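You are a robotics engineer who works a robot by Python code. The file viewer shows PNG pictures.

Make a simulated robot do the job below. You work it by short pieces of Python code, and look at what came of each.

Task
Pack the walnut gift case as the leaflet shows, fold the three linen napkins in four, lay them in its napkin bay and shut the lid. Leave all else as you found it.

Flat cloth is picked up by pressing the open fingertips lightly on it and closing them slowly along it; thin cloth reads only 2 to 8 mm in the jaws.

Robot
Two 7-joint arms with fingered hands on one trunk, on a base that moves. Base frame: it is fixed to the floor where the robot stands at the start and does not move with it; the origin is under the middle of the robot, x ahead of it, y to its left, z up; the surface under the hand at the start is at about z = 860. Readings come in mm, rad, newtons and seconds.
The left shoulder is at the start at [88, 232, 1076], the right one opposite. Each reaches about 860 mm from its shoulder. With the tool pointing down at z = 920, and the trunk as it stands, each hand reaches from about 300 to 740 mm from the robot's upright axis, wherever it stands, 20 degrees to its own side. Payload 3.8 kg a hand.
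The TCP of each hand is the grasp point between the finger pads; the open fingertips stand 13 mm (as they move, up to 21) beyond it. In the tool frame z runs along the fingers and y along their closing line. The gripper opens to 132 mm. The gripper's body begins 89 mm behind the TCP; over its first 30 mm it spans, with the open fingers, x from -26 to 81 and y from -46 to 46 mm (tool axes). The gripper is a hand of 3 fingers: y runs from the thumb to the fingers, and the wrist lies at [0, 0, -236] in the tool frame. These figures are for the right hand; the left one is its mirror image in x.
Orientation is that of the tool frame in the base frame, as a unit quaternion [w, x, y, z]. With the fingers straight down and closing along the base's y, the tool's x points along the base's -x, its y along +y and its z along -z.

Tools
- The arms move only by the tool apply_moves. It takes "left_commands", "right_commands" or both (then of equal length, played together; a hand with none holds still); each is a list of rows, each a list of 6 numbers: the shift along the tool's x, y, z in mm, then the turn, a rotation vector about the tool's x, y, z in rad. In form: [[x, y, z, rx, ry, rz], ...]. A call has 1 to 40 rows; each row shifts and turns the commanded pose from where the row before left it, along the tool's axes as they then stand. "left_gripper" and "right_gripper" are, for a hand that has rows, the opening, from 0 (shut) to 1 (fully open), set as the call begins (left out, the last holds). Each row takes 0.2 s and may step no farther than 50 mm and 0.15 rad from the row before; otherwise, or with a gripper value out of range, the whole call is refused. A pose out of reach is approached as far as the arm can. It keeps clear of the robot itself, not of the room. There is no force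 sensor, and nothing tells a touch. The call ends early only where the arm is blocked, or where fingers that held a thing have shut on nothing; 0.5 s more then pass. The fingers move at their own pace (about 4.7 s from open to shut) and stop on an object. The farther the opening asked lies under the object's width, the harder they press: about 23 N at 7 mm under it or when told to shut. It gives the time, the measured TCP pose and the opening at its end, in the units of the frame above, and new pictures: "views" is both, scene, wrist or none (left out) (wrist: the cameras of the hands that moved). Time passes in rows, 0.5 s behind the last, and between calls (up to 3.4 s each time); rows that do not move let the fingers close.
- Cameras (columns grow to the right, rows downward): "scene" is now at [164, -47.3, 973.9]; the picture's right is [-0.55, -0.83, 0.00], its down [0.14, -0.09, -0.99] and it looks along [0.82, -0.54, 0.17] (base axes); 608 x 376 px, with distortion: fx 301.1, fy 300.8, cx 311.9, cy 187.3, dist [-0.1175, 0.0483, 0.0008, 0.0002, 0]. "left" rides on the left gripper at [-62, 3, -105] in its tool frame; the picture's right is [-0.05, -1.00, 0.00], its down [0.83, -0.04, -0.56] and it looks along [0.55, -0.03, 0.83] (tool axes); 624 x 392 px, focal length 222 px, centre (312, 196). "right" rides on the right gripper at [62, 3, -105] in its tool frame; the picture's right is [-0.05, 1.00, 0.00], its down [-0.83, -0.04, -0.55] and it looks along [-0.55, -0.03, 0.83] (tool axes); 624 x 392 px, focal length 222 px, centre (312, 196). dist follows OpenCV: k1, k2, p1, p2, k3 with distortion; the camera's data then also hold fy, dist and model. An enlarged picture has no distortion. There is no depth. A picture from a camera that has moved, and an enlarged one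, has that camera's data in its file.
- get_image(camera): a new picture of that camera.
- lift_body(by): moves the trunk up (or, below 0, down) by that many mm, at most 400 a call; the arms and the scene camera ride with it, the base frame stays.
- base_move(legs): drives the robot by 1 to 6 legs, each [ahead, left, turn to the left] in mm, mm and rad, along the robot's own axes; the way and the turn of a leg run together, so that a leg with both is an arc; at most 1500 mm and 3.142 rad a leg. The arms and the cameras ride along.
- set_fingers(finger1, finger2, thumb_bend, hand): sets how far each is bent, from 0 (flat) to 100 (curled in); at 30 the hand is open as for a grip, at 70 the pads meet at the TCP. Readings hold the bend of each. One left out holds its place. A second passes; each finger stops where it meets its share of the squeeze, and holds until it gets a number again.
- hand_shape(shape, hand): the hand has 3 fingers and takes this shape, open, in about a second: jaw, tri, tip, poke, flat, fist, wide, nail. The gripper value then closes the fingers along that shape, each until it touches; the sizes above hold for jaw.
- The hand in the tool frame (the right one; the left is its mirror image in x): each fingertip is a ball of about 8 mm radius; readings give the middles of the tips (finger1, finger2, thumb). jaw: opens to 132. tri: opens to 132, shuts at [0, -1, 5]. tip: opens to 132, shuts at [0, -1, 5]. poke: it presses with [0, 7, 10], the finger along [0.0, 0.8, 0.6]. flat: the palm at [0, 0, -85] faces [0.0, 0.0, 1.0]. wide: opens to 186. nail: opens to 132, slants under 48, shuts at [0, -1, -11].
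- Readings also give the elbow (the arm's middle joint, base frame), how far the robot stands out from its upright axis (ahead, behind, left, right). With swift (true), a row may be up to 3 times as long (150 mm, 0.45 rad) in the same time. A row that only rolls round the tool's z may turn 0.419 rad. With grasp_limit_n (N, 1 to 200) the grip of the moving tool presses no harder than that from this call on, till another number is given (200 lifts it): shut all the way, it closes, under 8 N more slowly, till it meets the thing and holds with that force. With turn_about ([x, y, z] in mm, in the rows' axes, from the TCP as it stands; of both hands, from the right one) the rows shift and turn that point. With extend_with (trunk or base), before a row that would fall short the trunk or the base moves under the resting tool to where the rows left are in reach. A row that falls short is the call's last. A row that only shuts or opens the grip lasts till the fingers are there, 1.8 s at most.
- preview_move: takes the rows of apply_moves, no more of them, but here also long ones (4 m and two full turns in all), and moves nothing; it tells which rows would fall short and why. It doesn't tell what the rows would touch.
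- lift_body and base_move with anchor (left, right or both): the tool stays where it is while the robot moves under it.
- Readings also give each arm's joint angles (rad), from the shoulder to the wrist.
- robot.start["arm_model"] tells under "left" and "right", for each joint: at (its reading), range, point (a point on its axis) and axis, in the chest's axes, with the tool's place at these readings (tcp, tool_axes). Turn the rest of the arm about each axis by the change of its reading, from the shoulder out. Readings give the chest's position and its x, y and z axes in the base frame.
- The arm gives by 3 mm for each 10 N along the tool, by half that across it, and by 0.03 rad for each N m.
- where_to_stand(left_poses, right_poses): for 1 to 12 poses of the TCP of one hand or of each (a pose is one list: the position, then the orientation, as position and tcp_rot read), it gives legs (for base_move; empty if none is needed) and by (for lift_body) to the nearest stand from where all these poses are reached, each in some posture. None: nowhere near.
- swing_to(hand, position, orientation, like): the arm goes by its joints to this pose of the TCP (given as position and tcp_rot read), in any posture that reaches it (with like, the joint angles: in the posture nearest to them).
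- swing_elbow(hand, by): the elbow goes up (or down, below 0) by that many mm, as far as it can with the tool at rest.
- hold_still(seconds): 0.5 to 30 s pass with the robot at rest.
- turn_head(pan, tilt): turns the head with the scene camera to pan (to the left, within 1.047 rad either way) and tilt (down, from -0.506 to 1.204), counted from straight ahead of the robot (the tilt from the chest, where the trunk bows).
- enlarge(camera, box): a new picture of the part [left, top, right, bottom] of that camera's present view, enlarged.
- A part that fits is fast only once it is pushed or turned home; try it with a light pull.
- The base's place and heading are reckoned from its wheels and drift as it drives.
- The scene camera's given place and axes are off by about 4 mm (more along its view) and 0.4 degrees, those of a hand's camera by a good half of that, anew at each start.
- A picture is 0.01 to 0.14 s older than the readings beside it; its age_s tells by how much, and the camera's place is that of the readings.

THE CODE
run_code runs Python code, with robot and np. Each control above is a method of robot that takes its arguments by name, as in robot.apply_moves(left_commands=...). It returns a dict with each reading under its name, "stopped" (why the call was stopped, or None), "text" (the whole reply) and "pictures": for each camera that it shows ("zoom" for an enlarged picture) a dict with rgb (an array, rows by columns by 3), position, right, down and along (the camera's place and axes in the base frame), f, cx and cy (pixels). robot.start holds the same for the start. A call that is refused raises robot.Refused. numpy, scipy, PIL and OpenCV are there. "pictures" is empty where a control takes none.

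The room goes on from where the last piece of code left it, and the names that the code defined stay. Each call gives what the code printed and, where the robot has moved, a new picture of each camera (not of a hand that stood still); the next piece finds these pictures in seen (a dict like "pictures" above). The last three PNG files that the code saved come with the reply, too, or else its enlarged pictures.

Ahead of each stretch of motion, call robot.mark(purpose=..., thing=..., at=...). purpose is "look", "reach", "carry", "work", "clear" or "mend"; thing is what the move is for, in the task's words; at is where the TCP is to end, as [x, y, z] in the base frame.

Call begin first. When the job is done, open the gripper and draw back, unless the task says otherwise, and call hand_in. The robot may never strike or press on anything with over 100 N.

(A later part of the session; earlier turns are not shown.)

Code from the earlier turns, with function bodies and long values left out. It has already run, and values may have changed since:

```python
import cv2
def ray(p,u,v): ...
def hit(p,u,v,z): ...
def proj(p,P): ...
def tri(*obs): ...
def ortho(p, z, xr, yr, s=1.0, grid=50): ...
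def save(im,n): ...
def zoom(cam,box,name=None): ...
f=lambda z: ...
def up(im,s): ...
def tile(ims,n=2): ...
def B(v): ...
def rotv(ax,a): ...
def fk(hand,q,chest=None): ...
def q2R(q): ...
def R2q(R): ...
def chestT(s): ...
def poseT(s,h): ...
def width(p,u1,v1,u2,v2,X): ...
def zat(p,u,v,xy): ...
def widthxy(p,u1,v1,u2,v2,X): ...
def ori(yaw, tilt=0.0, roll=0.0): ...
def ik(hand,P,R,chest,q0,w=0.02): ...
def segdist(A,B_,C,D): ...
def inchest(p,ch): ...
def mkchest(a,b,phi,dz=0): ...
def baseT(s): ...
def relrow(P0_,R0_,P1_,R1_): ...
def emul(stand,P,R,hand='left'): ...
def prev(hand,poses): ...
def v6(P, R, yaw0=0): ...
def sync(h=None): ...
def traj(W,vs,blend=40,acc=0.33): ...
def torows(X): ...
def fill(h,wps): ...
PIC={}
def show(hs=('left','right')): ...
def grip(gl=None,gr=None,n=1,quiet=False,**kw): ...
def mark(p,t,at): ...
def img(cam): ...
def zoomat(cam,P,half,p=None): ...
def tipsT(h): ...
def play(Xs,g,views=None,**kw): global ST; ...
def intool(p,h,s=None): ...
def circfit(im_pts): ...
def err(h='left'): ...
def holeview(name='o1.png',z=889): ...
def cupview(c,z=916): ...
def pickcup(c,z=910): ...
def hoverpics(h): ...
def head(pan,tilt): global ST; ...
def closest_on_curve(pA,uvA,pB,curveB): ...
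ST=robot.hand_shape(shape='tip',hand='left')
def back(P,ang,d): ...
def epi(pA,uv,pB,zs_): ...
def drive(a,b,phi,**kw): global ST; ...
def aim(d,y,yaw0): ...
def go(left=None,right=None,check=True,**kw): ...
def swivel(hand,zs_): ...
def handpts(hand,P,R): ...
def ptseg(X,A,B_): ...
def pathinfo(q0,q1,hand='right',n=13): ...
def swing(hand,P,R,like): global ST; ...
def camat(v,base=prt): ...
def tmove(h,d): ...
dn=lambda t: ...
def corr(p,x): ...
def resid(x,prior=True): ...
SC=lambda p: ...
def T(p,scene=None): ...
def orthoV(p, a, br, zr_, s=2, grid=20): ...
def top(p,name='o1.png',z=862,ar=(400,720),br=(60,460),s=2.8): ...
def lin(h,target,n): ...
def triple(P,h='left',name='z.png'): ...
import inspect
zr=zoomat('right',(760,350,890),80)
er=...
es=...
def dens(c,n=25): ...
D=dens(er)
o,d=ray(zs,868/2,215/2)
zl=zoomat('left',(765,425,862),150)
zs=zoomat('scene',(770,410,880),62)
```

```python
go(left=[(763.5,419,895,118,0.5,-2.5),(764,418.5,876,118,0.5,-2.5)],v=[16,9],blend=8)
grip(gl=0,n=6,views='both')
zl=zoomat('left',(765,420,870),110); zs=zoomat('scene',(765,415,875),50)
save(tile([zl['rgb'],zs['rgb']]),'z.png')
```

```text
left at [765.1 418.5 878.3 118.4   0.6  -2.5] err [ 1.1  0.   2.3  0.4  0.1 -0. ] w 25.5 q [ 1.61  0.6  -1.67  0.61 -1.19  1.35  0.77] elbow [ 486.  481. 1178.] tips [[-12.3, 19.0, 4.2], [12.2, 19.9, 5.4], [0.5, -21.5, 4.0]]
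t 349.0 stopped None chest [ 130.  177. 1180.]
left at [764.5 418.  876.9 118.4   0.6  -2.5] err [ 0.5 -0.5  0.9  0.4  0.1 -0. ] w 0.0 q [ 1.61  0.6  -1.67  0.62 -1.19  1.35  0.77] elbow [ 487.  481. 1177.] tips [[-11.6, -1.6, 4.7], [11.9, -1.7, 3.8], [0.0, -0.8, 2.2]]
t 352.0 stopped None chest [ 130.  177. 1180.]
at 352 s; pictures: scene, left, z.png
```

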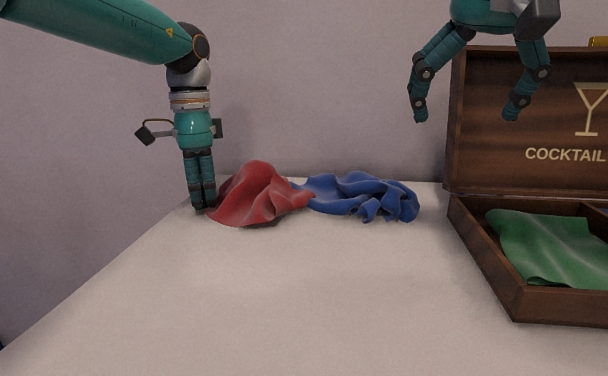

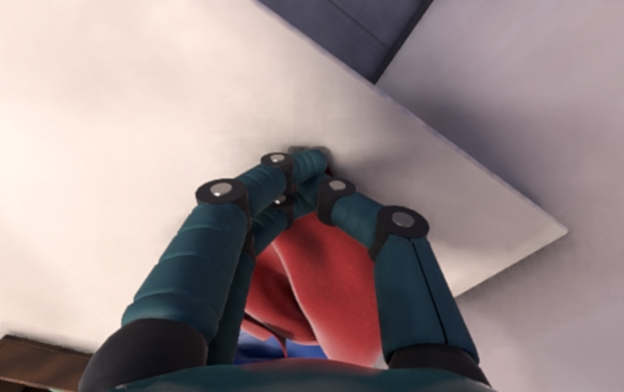

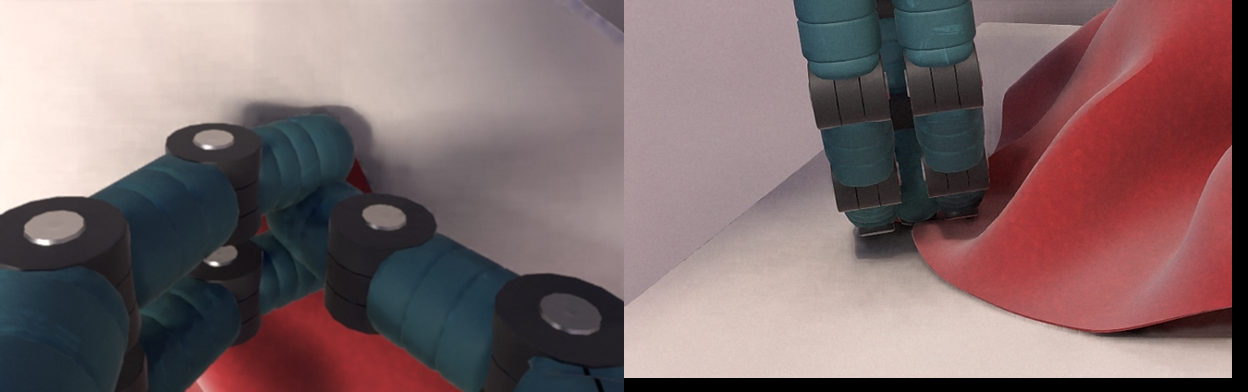

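```python
zs=zoomat('scene',(765,420,868),24); save(up(zs['rgb'],2),'z.png')
zl=zoomat('left',(768,422,866),55); save(up(zl['rgb'],2),'zl.png')
print(tipsT(ST,'left'))
for X in tipsT(ST,'left'): print(proj(zs,X)*2, proj(zs,(X[0],X[1],861))*2)
```

```text
Traceback (most recent call last):
  File "code127", line 4, in <module>
    print(tipsT(ST,'left'))
          ~~~~~^^^^^^^^^^^
TypeError: tipsT() takes 1 positional argument but 2 were given
at 352 s; pictures: z.png, zl.png
```

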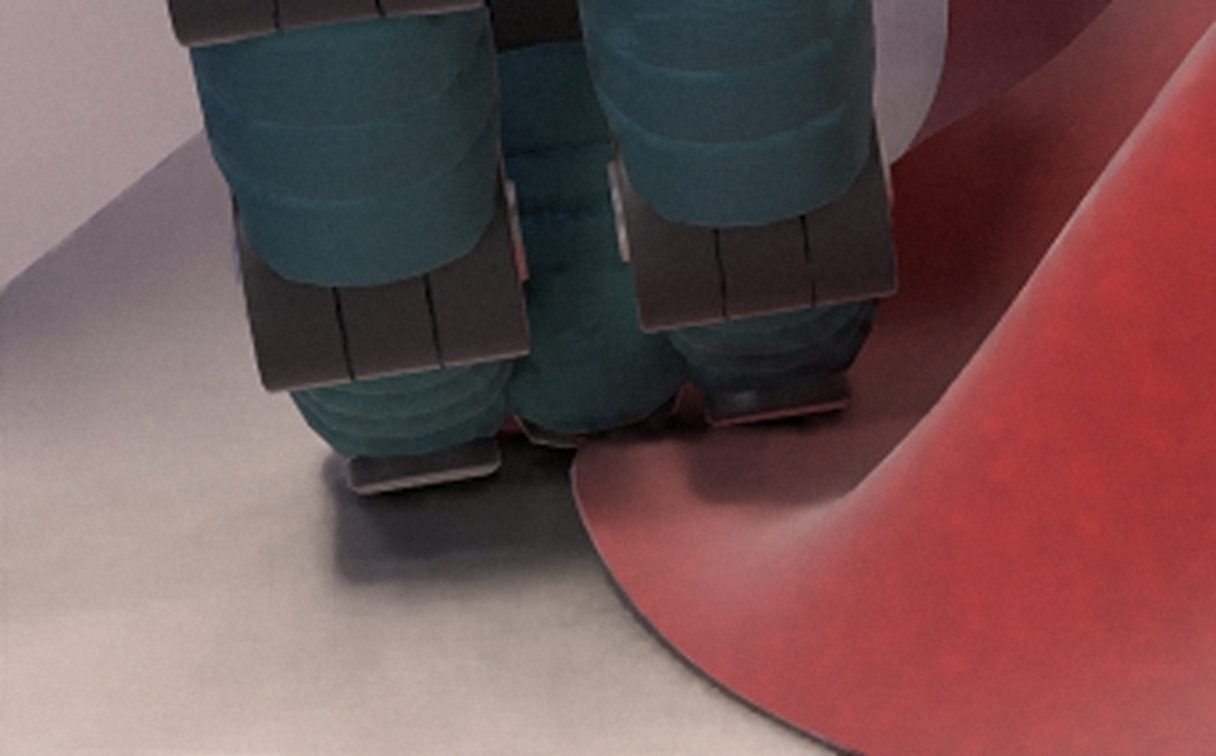

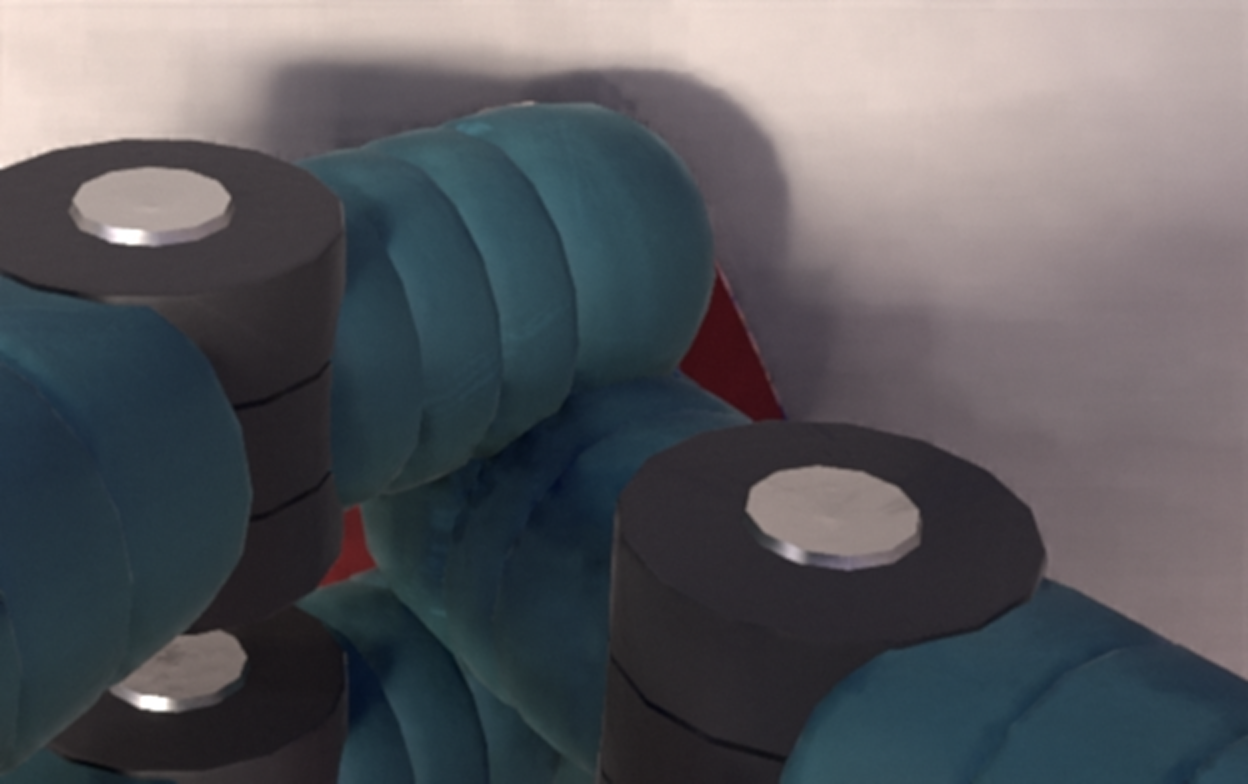

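```python
mark('mend','red napkin',(768,410,876))
go(left=[(764,417,905,118,0.5,-2.5)],v=12,quiet=True)
grip(gl=28,n=5,views='both')
zl=zoomat('left',(770,415,862),130); save(up(zl['rgb'],2),'zl.png')
zs=zoomat('scene',(770,410,875),50); save(up(zs['rgb'],2),'z.png')
save(tile([ortho(p,862,(710,830),(360,480),5,20) for p in(zl,zs)]),'o.png')
```

```text
left at [764.7 417.2 904.4 118.4   0.6  -2.7] err [ 0.7  0.2 -0.6  0.4  0.1 -0.2] w 27.4 q [ 1.66  0.63 -1.67  0.66 -1.19  1.38  0.79] elbow [ 486.  486. 1194.] tips [[-11.6, 21.4, 4.0], [12.2, 22.1, 5.4], [0.3, -23.1, 4.1]]
t 355.2 stopped None chest [ 130.  177. 1180.]
at 355 s; pictures: scene, left, zl.png, z.png, o.png
```

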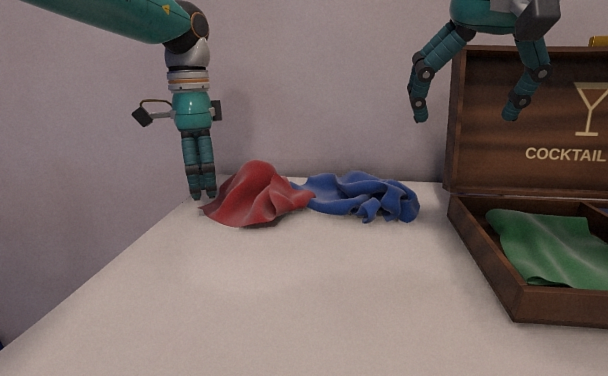

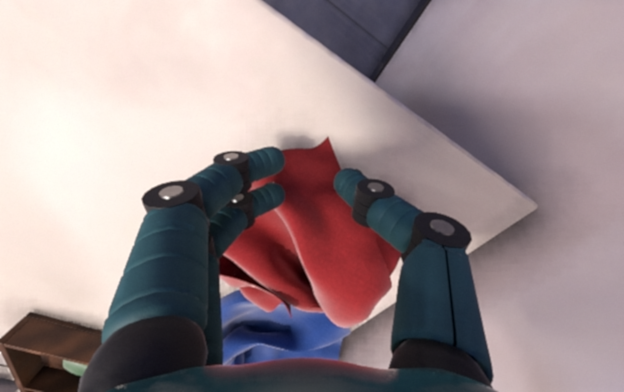

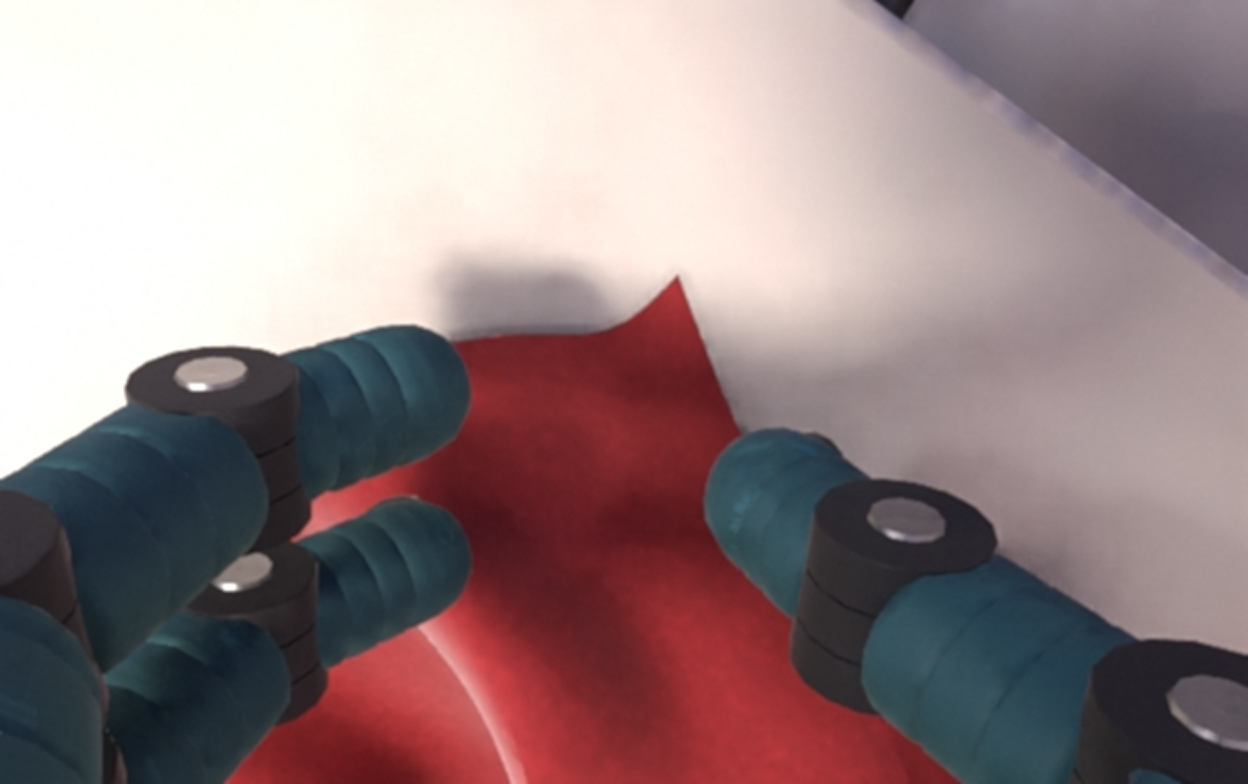

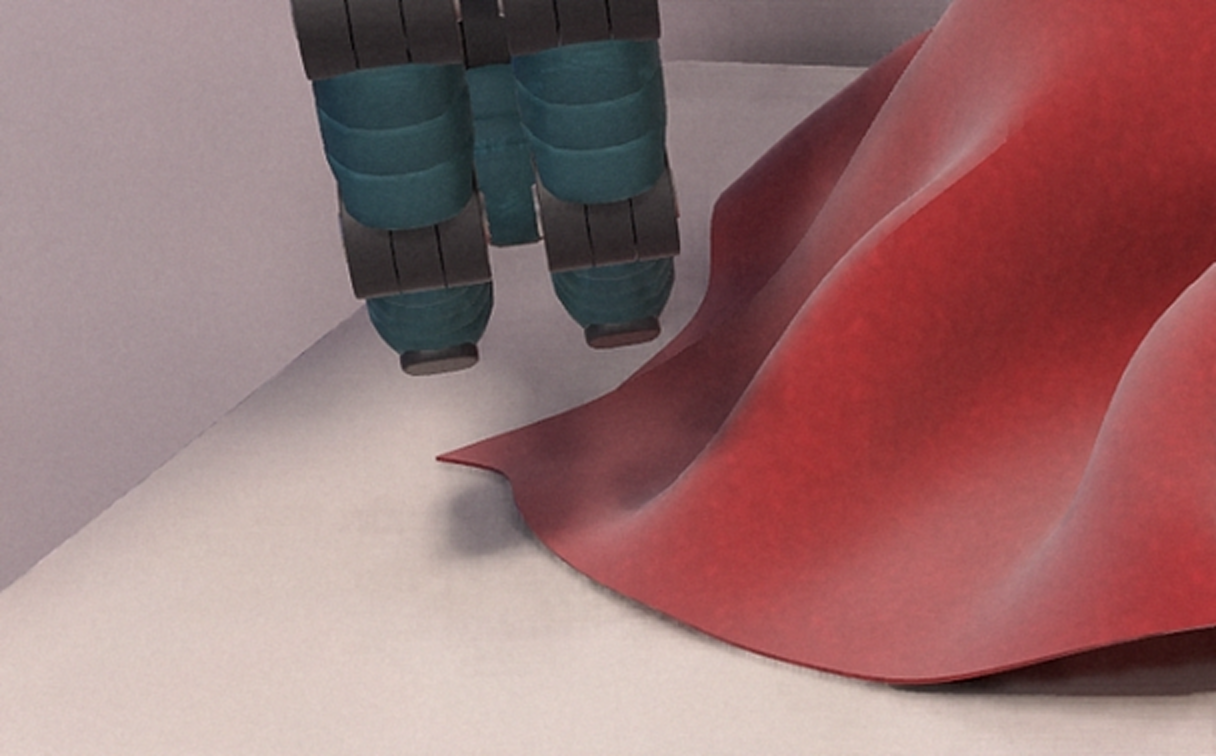

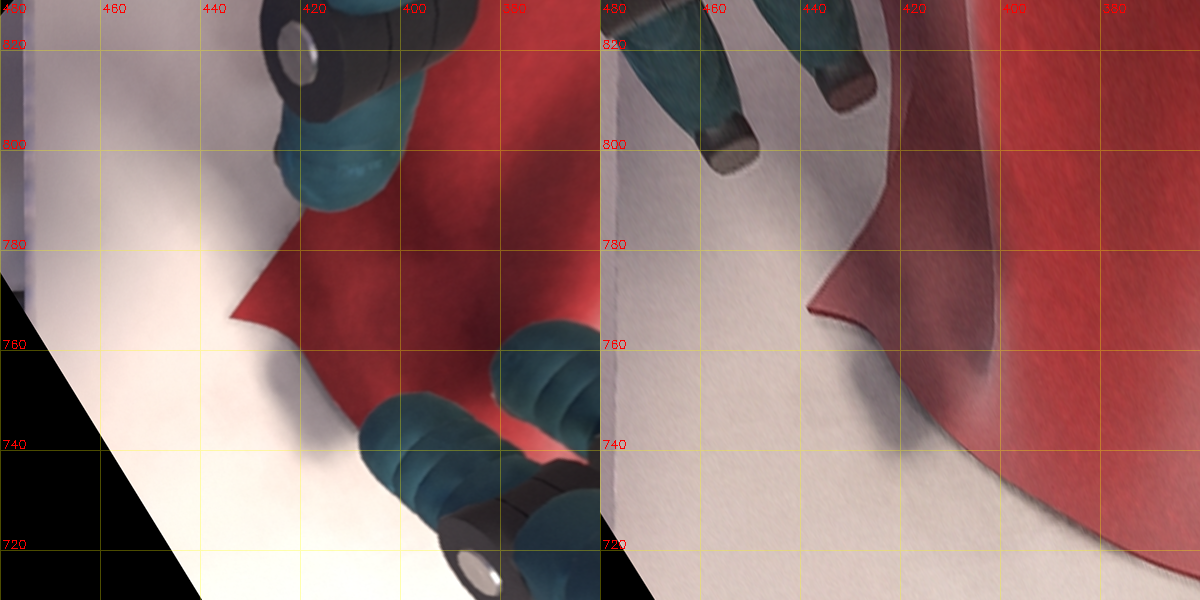

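```python
go(left=[(763.5,412,890,110,-1,-3.5),(763.5,411.5,875.3,110,-1,-3.5)],v=[10,8],blend=6,gl=22)
grip(gl=0,n=5,views='both')
zl=zoomat('left',(765,415,870),110); zs=zoomat('scene',(765,410,875),40)
save(tile([zl['rgb'],zs['rgb']]),'z.png')
```

```text
left at [764.8 411.7 877.8 110.1  -0.9  -3.4] err [1.3 0.2 2.5 0.1 0.1 0.1] w 24.4 q [ 1.61  0.52 -1.67  0.49 -1.2   1.41  0.59] elbow [ 489.  456. 1170.] tips [[-11.8, 18.6, 5.2], [12.0, 19.9, 4.9], [-0.2, -19.1, 3.4]]
t 357.1 stopped None chest [ 130.  177. 1180.]
left at [764.3 411.1 877.8 110.1  -0.9  -3.7] err [ 0.8 -0.4  2.5  0.1  0.1 -0.2] w 0.0 q [ 1.61  0.52 -1.67  0.49 -1.2   1.41  0.59] elbow [ 490.  457. 1169.] tips [[-12.1, 1.4, 4.9], [13.1, 3.5, 4.6], [0.4, -3.0, 4.1]]
t 358.7 stopped None chest [ 130.  177. 1180.]
at 359 s; pictures: scene, left, z.png
```

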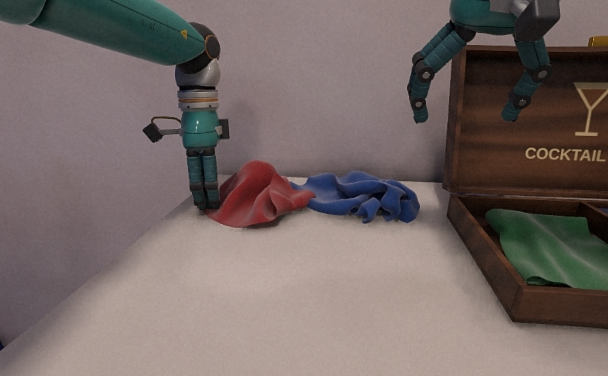

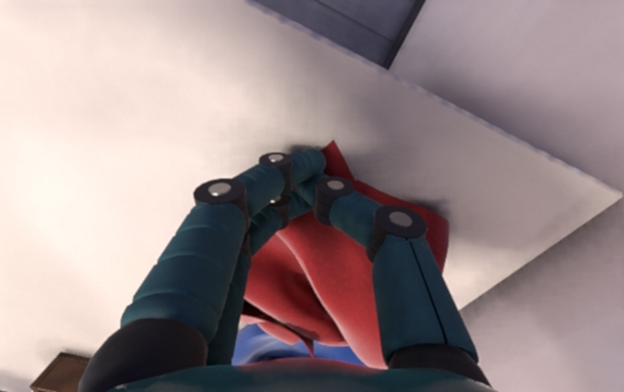

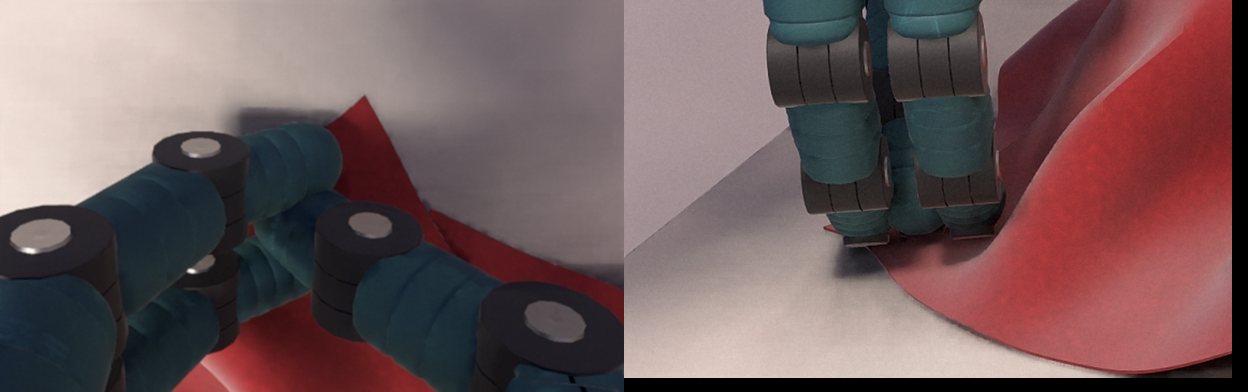

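```python
zs=zoomat('scene',(762,412,868),24)
im=up(zs['rgb'],2).copy()
P,R=poseT(ST,'left')
for t in ST['left_fingertips']:
    X=P+R@np.array(t); u,v=proj(zs,X)*2; r=np.linalg.norm(proj(zs,X+np.array([0,0,8]))*2-(u,v))
    cv2.circle(im,(int(u),int(v)),int(r),(255,255,0),1); u2,v2=proj(zs,(X[0],X[1],861))*2; cv2.drawMarker(im,(int(u2),int(v2)),(0,255,0),0,10)
    print(X)
save(im,'z.png')
zl=zoomat('left',(768,416,866),75); save(up(zl['rgb'],2),'zl.png')
print(ST['text'])
```

```text
[758.48 421.98 873.19]
[765.2  397.6  873.23]
[766.95 411.77 873.51]
t: 358.7
left_position: [863.2, 89.7, 877.8]
left_tcp_rot: [-0.017, -0.693, 0.72, 0.029]
left_width: 0.0
left_shape: tip
left_bend: [72.0, 72.0, 70.0]
left_fingertips: [[-12.1, 1.4, 4.9], [13.1, 3.5, 4.6], [0.4, -3.0, 4.1]]
left_joint angles: [1.611, 0.522, -1.667, 0.487, -1.197, 1.41, 0.59]
left_elbow: [626.9, 236.2, 1169.0]
right_position: [671.7, -222.7, 1037.9]
right_tcp_rot: [0.212, 0.191, 0.958, -0.037]
right_width: 88.4
right_shape: jaw
right_bend: [43.0, 44.0, 43.0]
right_fingertips: [[13.0, 51.8, 5.2], [-11.9, 51.8, 4.1], [0.4, -52.5, 4.7]]
right_joint angles: [2.194, 0.932, -2.007, 1.731, 1.66, -0.929, -0.353]
right_elbow: [336.1, -321.1, 1363.9]
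left joints allow a turn about the tool's z of: [3.491, -2.443]
trunk travel left (down, up): [-477.0, 5.0]
robot x, y, heading: [201.0, 108.4, -0.375]
stands out: [690.0, 280.0, 340.0, 420.0]
chest position: [187.4, 114.6, 1179.9]
chest axes: [[0.9206, -0.3627, -0.1448], [0.3666, 0.9304, 0.0002], [0.1347, -0.0532, 0.9895]]
head pan, tilt: [0.101, 0.38]
at 359 s; pictures: z.png, zl.png
```

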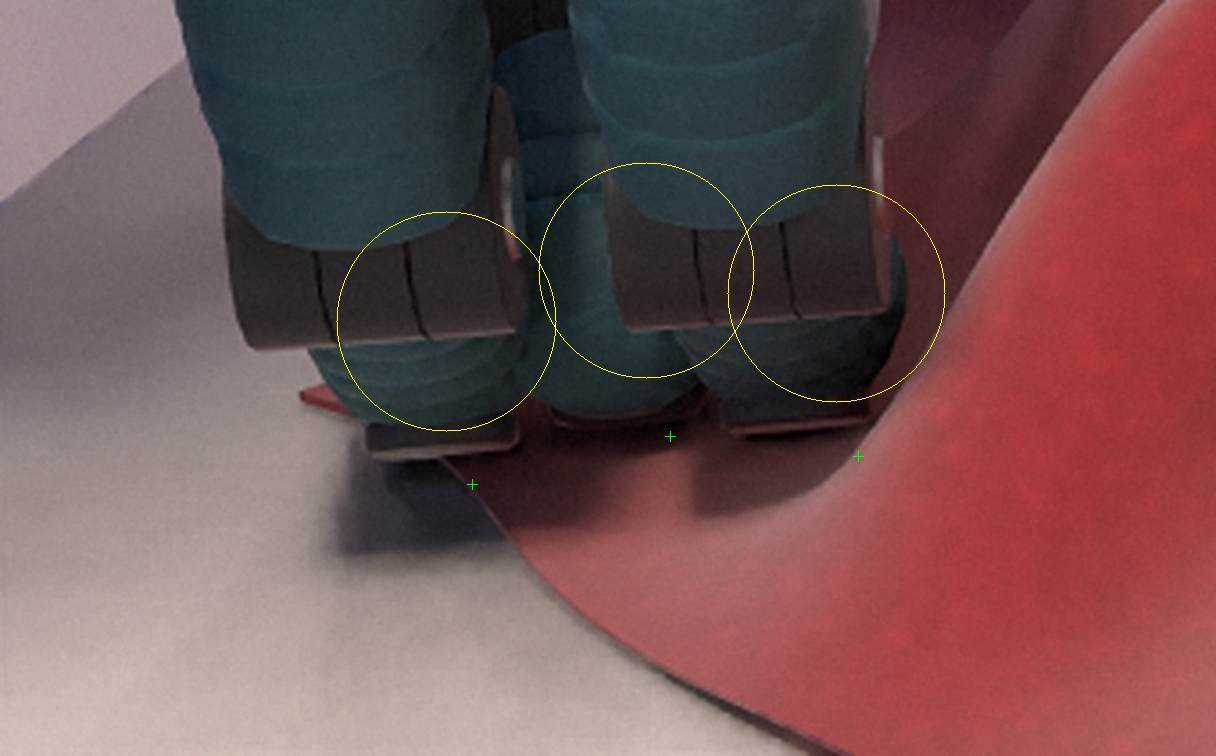

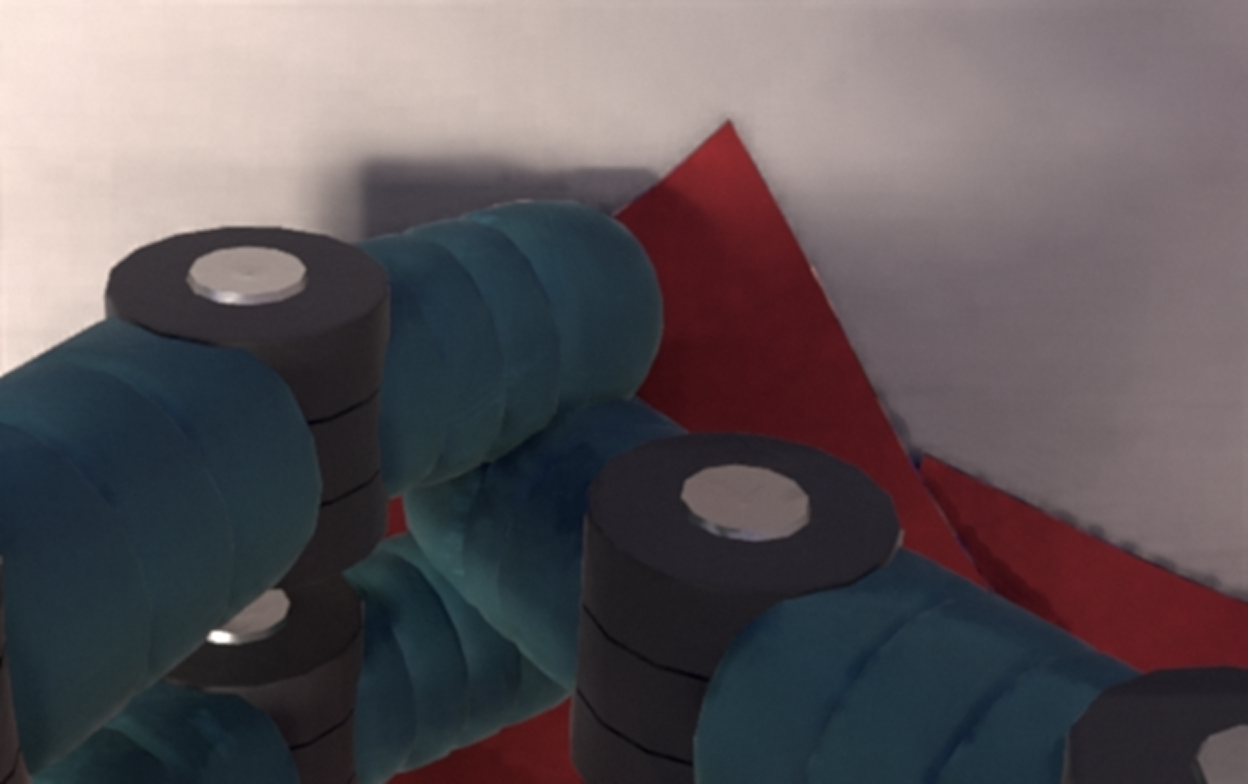

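```python
print('tip',hit(zl,729/2,120/2,862),'third',hit(zl,922/2,455/2,862))
go(left=[(761,409,898,106,-1,-2)],v=10,quiet=True)
grip(gl=44,n=7,views='both')
zl=zoomat('left',(770,412,862),140); save(up(zl['rgb'],2),'zl.png')
zs=zoomat('scene',(765,405,875),50); save(up(zs['rgb'],2),'z.png')
save(tile([ortho(p,862,(710,830),(350,470),5,20) for p in(zl,zs)]),'o.png')
```

```text
tip [766.65 435.47 862.  ] third [790.43 418.88 862.  ]
left at [761.2 408.7 897.6 106.2  -1.   -2.2] err [ 0.2 -0.3 -0.4  0.2 -0.  -0.2] w 43.7 q [ 1.66  0.61 -1.67  0.68 -1.22  1.38  0.63] elbow [ 487.  480. 1192.] tips [[-12.0, 29.6, 5.4], [12.1, 30.0, 4.1], [-0.8, -31.0, 4.3]]
t 362.4 stopped None chest [ 130.  177. 1180.]
at 362 s; pictures: scene, left, zl.png, z.png, o.png
```

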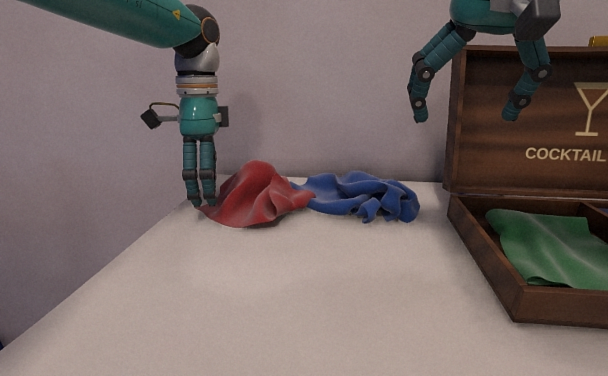

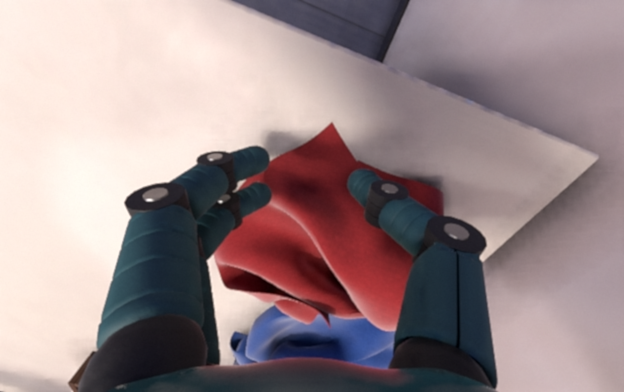

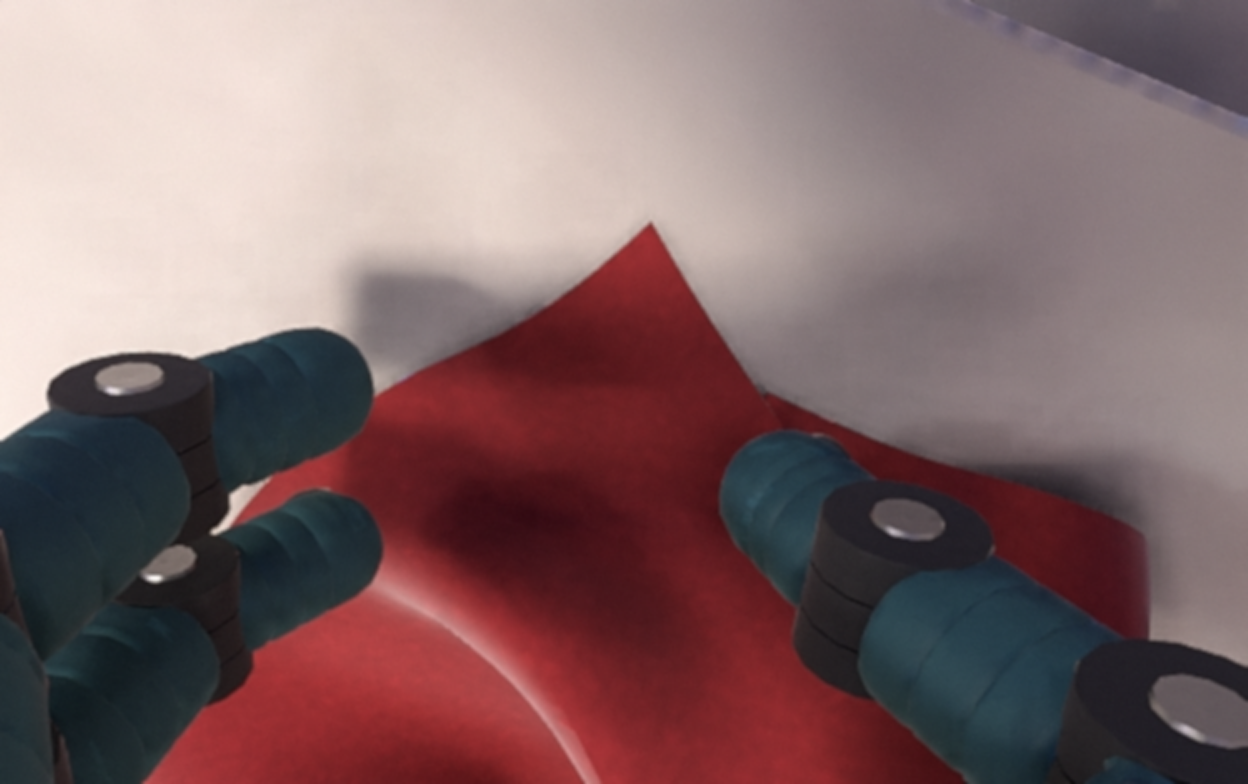

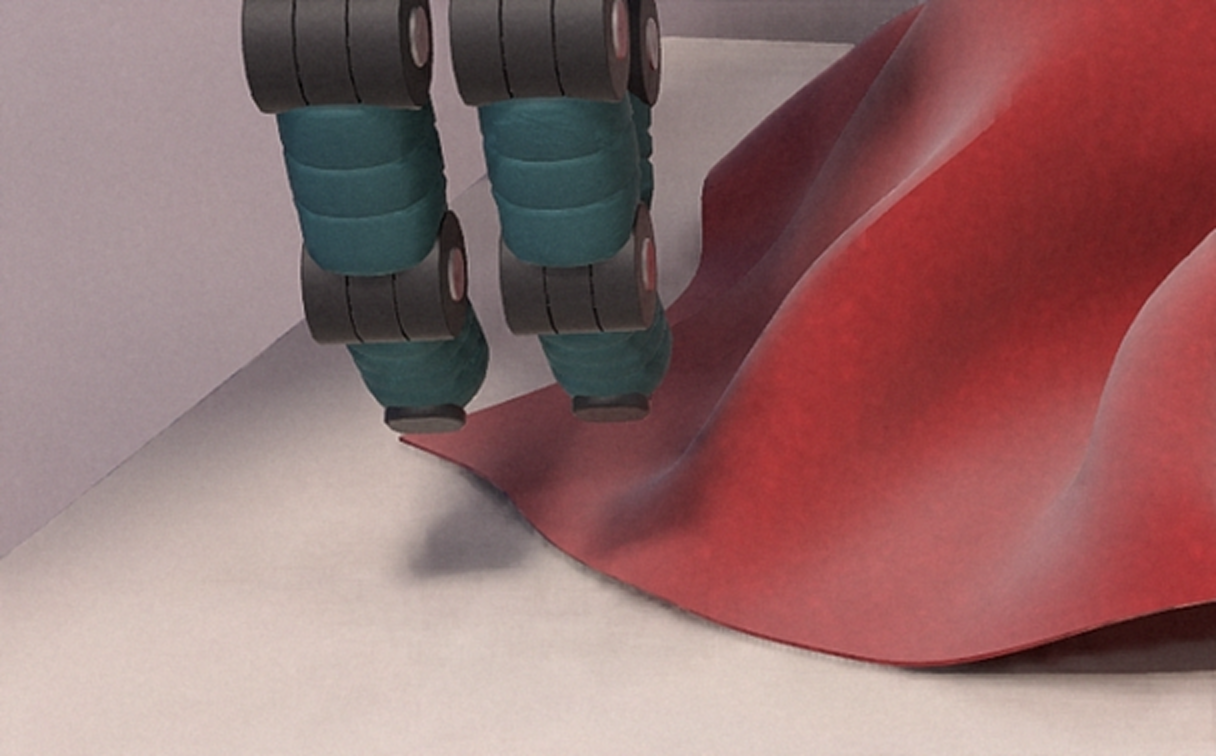

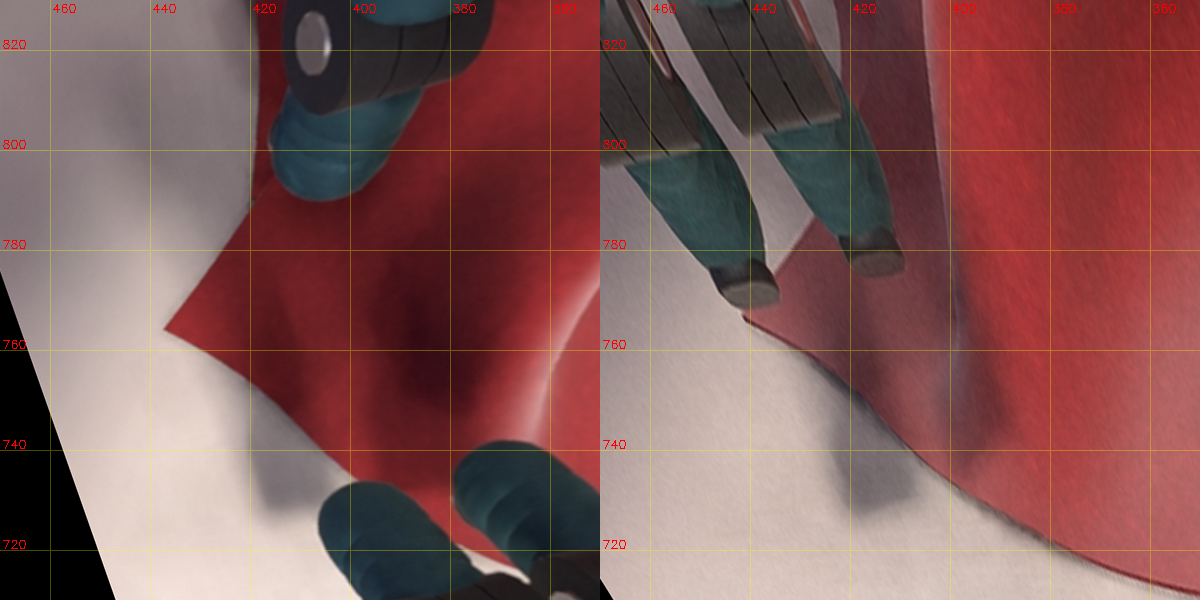

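```python
go(left=[(756,403,886,112,-1,-1.8),(756,403,876,112,-1,-1.8)],v=[10,7],blend=5)
grip(gl=0,n=9,views='both')
zl=zoomat('left',(760,405,870),110); zs=zoomat('scene',(760,405,875),40)
save(tile([zl['rgb'],zs['rgb']]),'z.png')
```

```text
left at [757.4 403.4 877.6 112.3  -0.9  -1.5] err [1.4 0.4 1.6 0.3 0.1 0.3] w 43.7 q [ 1.63  0.61 -1.68  0.72 -1.23  1.33  0.76] elbow [ 486.  482. 1184.] tips [[-12.0, 29.6, 5.4], [12.1, 30.0, 4.1], [0.0, -30.1, 3.8]]
t 364.0 stopped None chest [ 130.  177. 1180.]
left at [757.1 403.1 878.  112.2  -0.8  -1.8] err [1.1 0.1 2.  0.2 0.2 0. ] w 0.0 q [ 1.63  0.61 -1.68  0.72 -1.23  1.34  0.76] elbow [ 486.  483. 1184.] tips [[-12.6, 1.2, 4.5], [12.2, 1.9, 5.5], [0.6, -8.2, 4.4]]
t 367.9 stopped None chest [ 130.  177. 1180.]
at 369 s; pictures: scene, left, z.png
```

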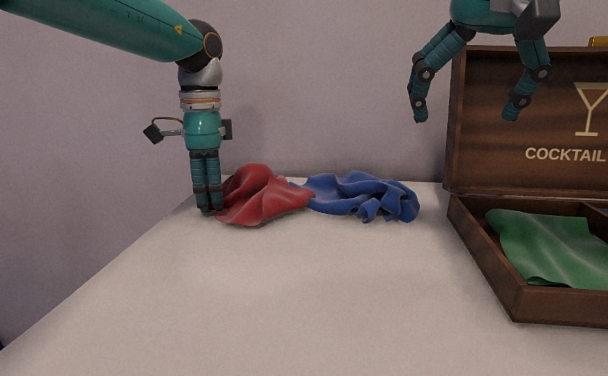

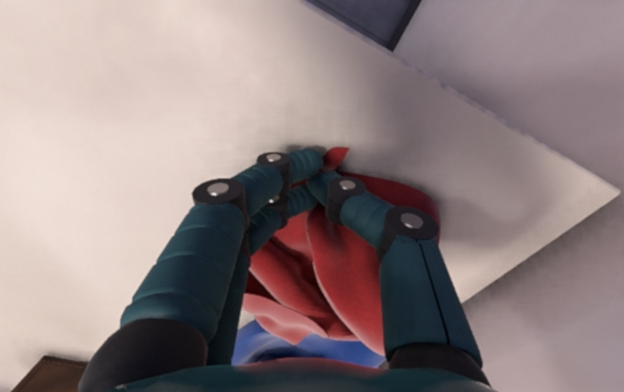

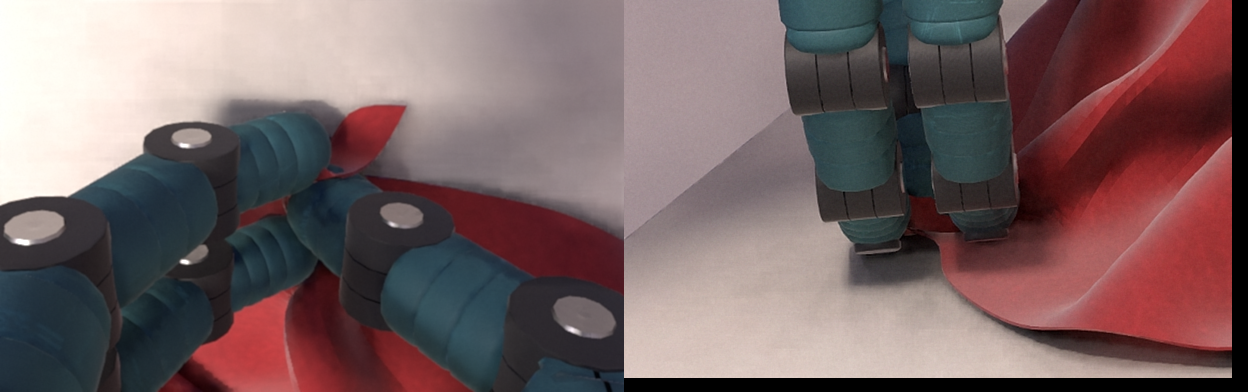

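```python
mark('carry','red napkin',(640,340,1285))
go(left=[(754,402,910,112,0,0),(735,390,1000,122,8,0)],v=[14,24],blend=20,views='both')
zs=zoomat('scene',(770,370,930),90); save(up(zs['rgb'],2),'z.png')
zl=zoomat('left',(740,385,970),170); save(up(zl['rgb'],2),'zl.png')
```

```text
left at [736.  390.  999.7 122.    7.6  -0.2] err [ 1.   0.  -0.3 -0.  -0.4 -0.2] w 0.0 q [ 1.83  0.91 -1.67  1.16 -1.16  1.3   1.1 ] elbow [ 455.  550. 1269.] tips [[-12.6, 1.2, 4.5], [12.2, 1.9, 5.5], [0.0, -6.7, 4.4]]
t 372.1 stopped None chest [ 131.  177. 1179.]
at 372 s; pictures: scene, left, z.png, zl.png
```

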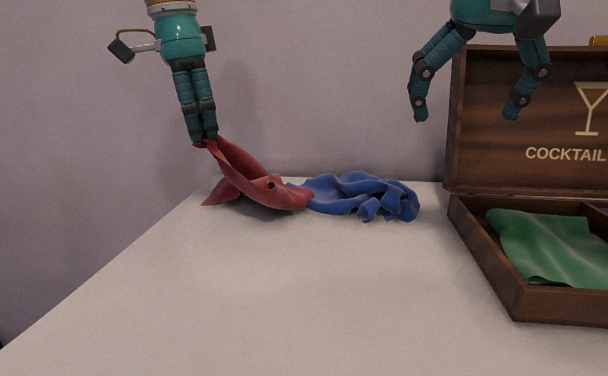

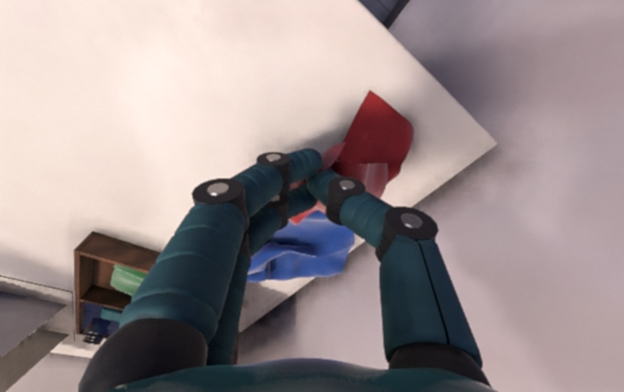

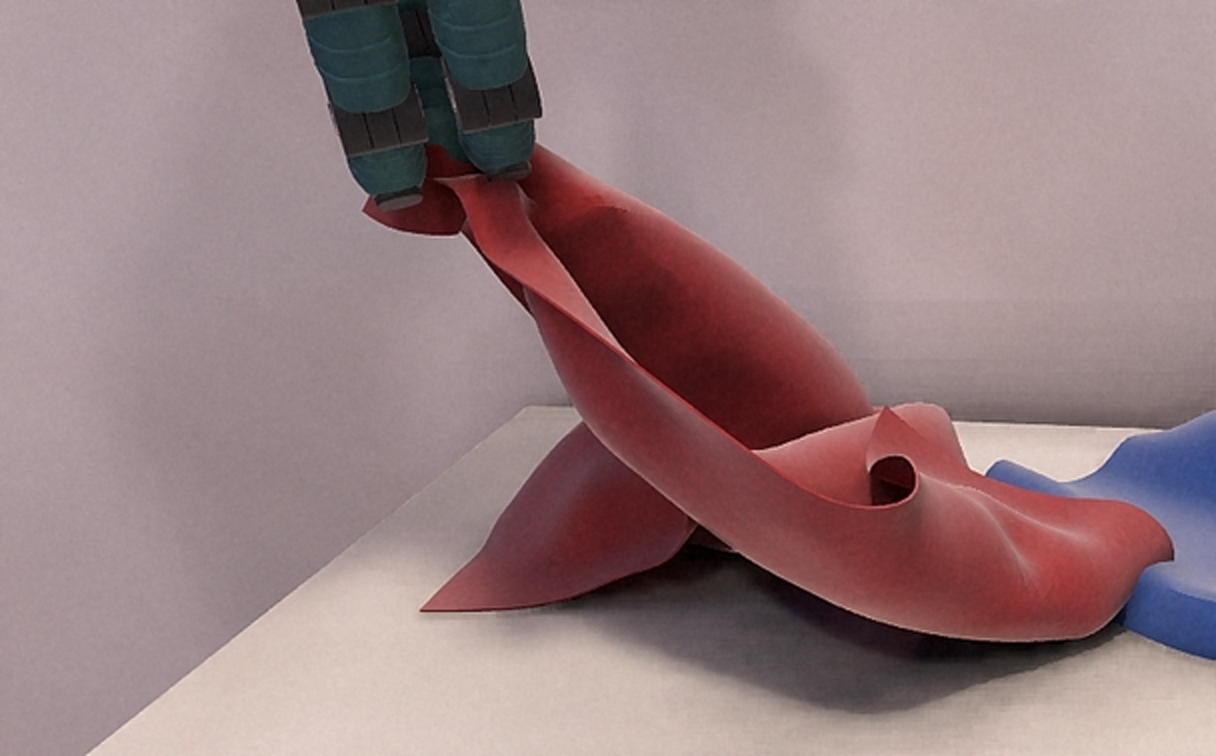

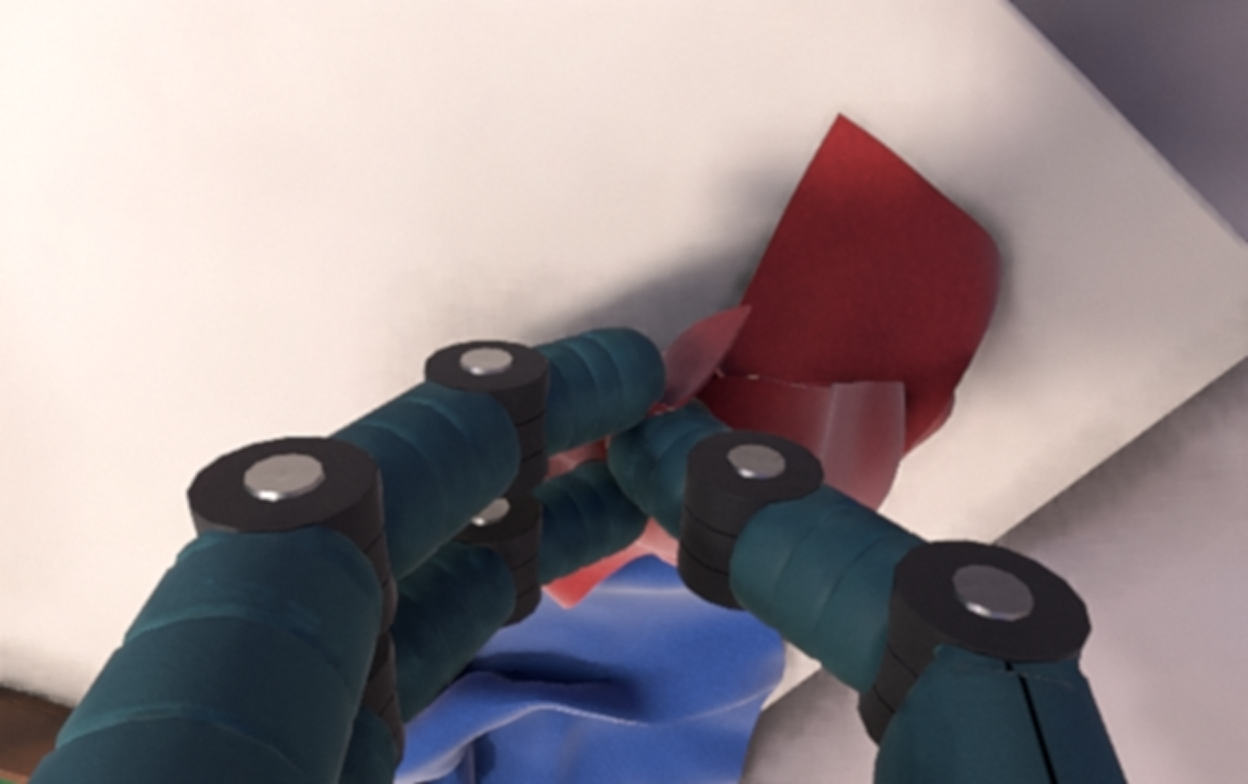

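```python
go(left=[(715,370,1130,135,15,0),(690,360,1240,145,22,0),(645,350,1280,155,28,0)],right=[(660,100,1075,15,-32,0),(600,155,1085,32,-40,0),(550,200,1085,45,-45,0)],v=[34,32,22],blend=50,gr=36,views='both')
zs=zoomat('scene',(630,345,1040),190); save(up(zs['rgb'],2),'z.png')
save(up(PIC['right']['rgb'],2),'r.png'); save(up(PIC['left']['rgb'],2),'l.png')
```

```text
left at [ 646.3  349.  1280.   155.3   27.9   -0.1] err [ 1.3 -1.  -0.   0.3 -0.1 -0.1] w 0.0 q [ 2.34  1.23 -1.57  1.61 -1.14  1.38  2.01] elbow [ 348.  599. 1397.] tips [[-11.9, 0.6, 5.7], [12.3, 1.1, 5.0], [0.0, -6.7, 4.4]]
right at [ 551.3  200.2 1084.2   44.9  -44.9   -0. ] err [ 1.3  0.2 -0.8 -0.1  0.1 -0. ] w 35.9 q [ 2.28  1.01 -1.85  2.34  1.02 -0.69 -0.14] elbow [ 411. -184. 1386.] tips [[11.6, 26.2, 4.7], [-12.2, 26.3, 5.1], [0.2, -26.7, 4.1]]
t 375.4 stopped None chest [ 131.  177. 1179.]
at 377 s; pictures: scene, right, left, z.png, r.png, l.png
```

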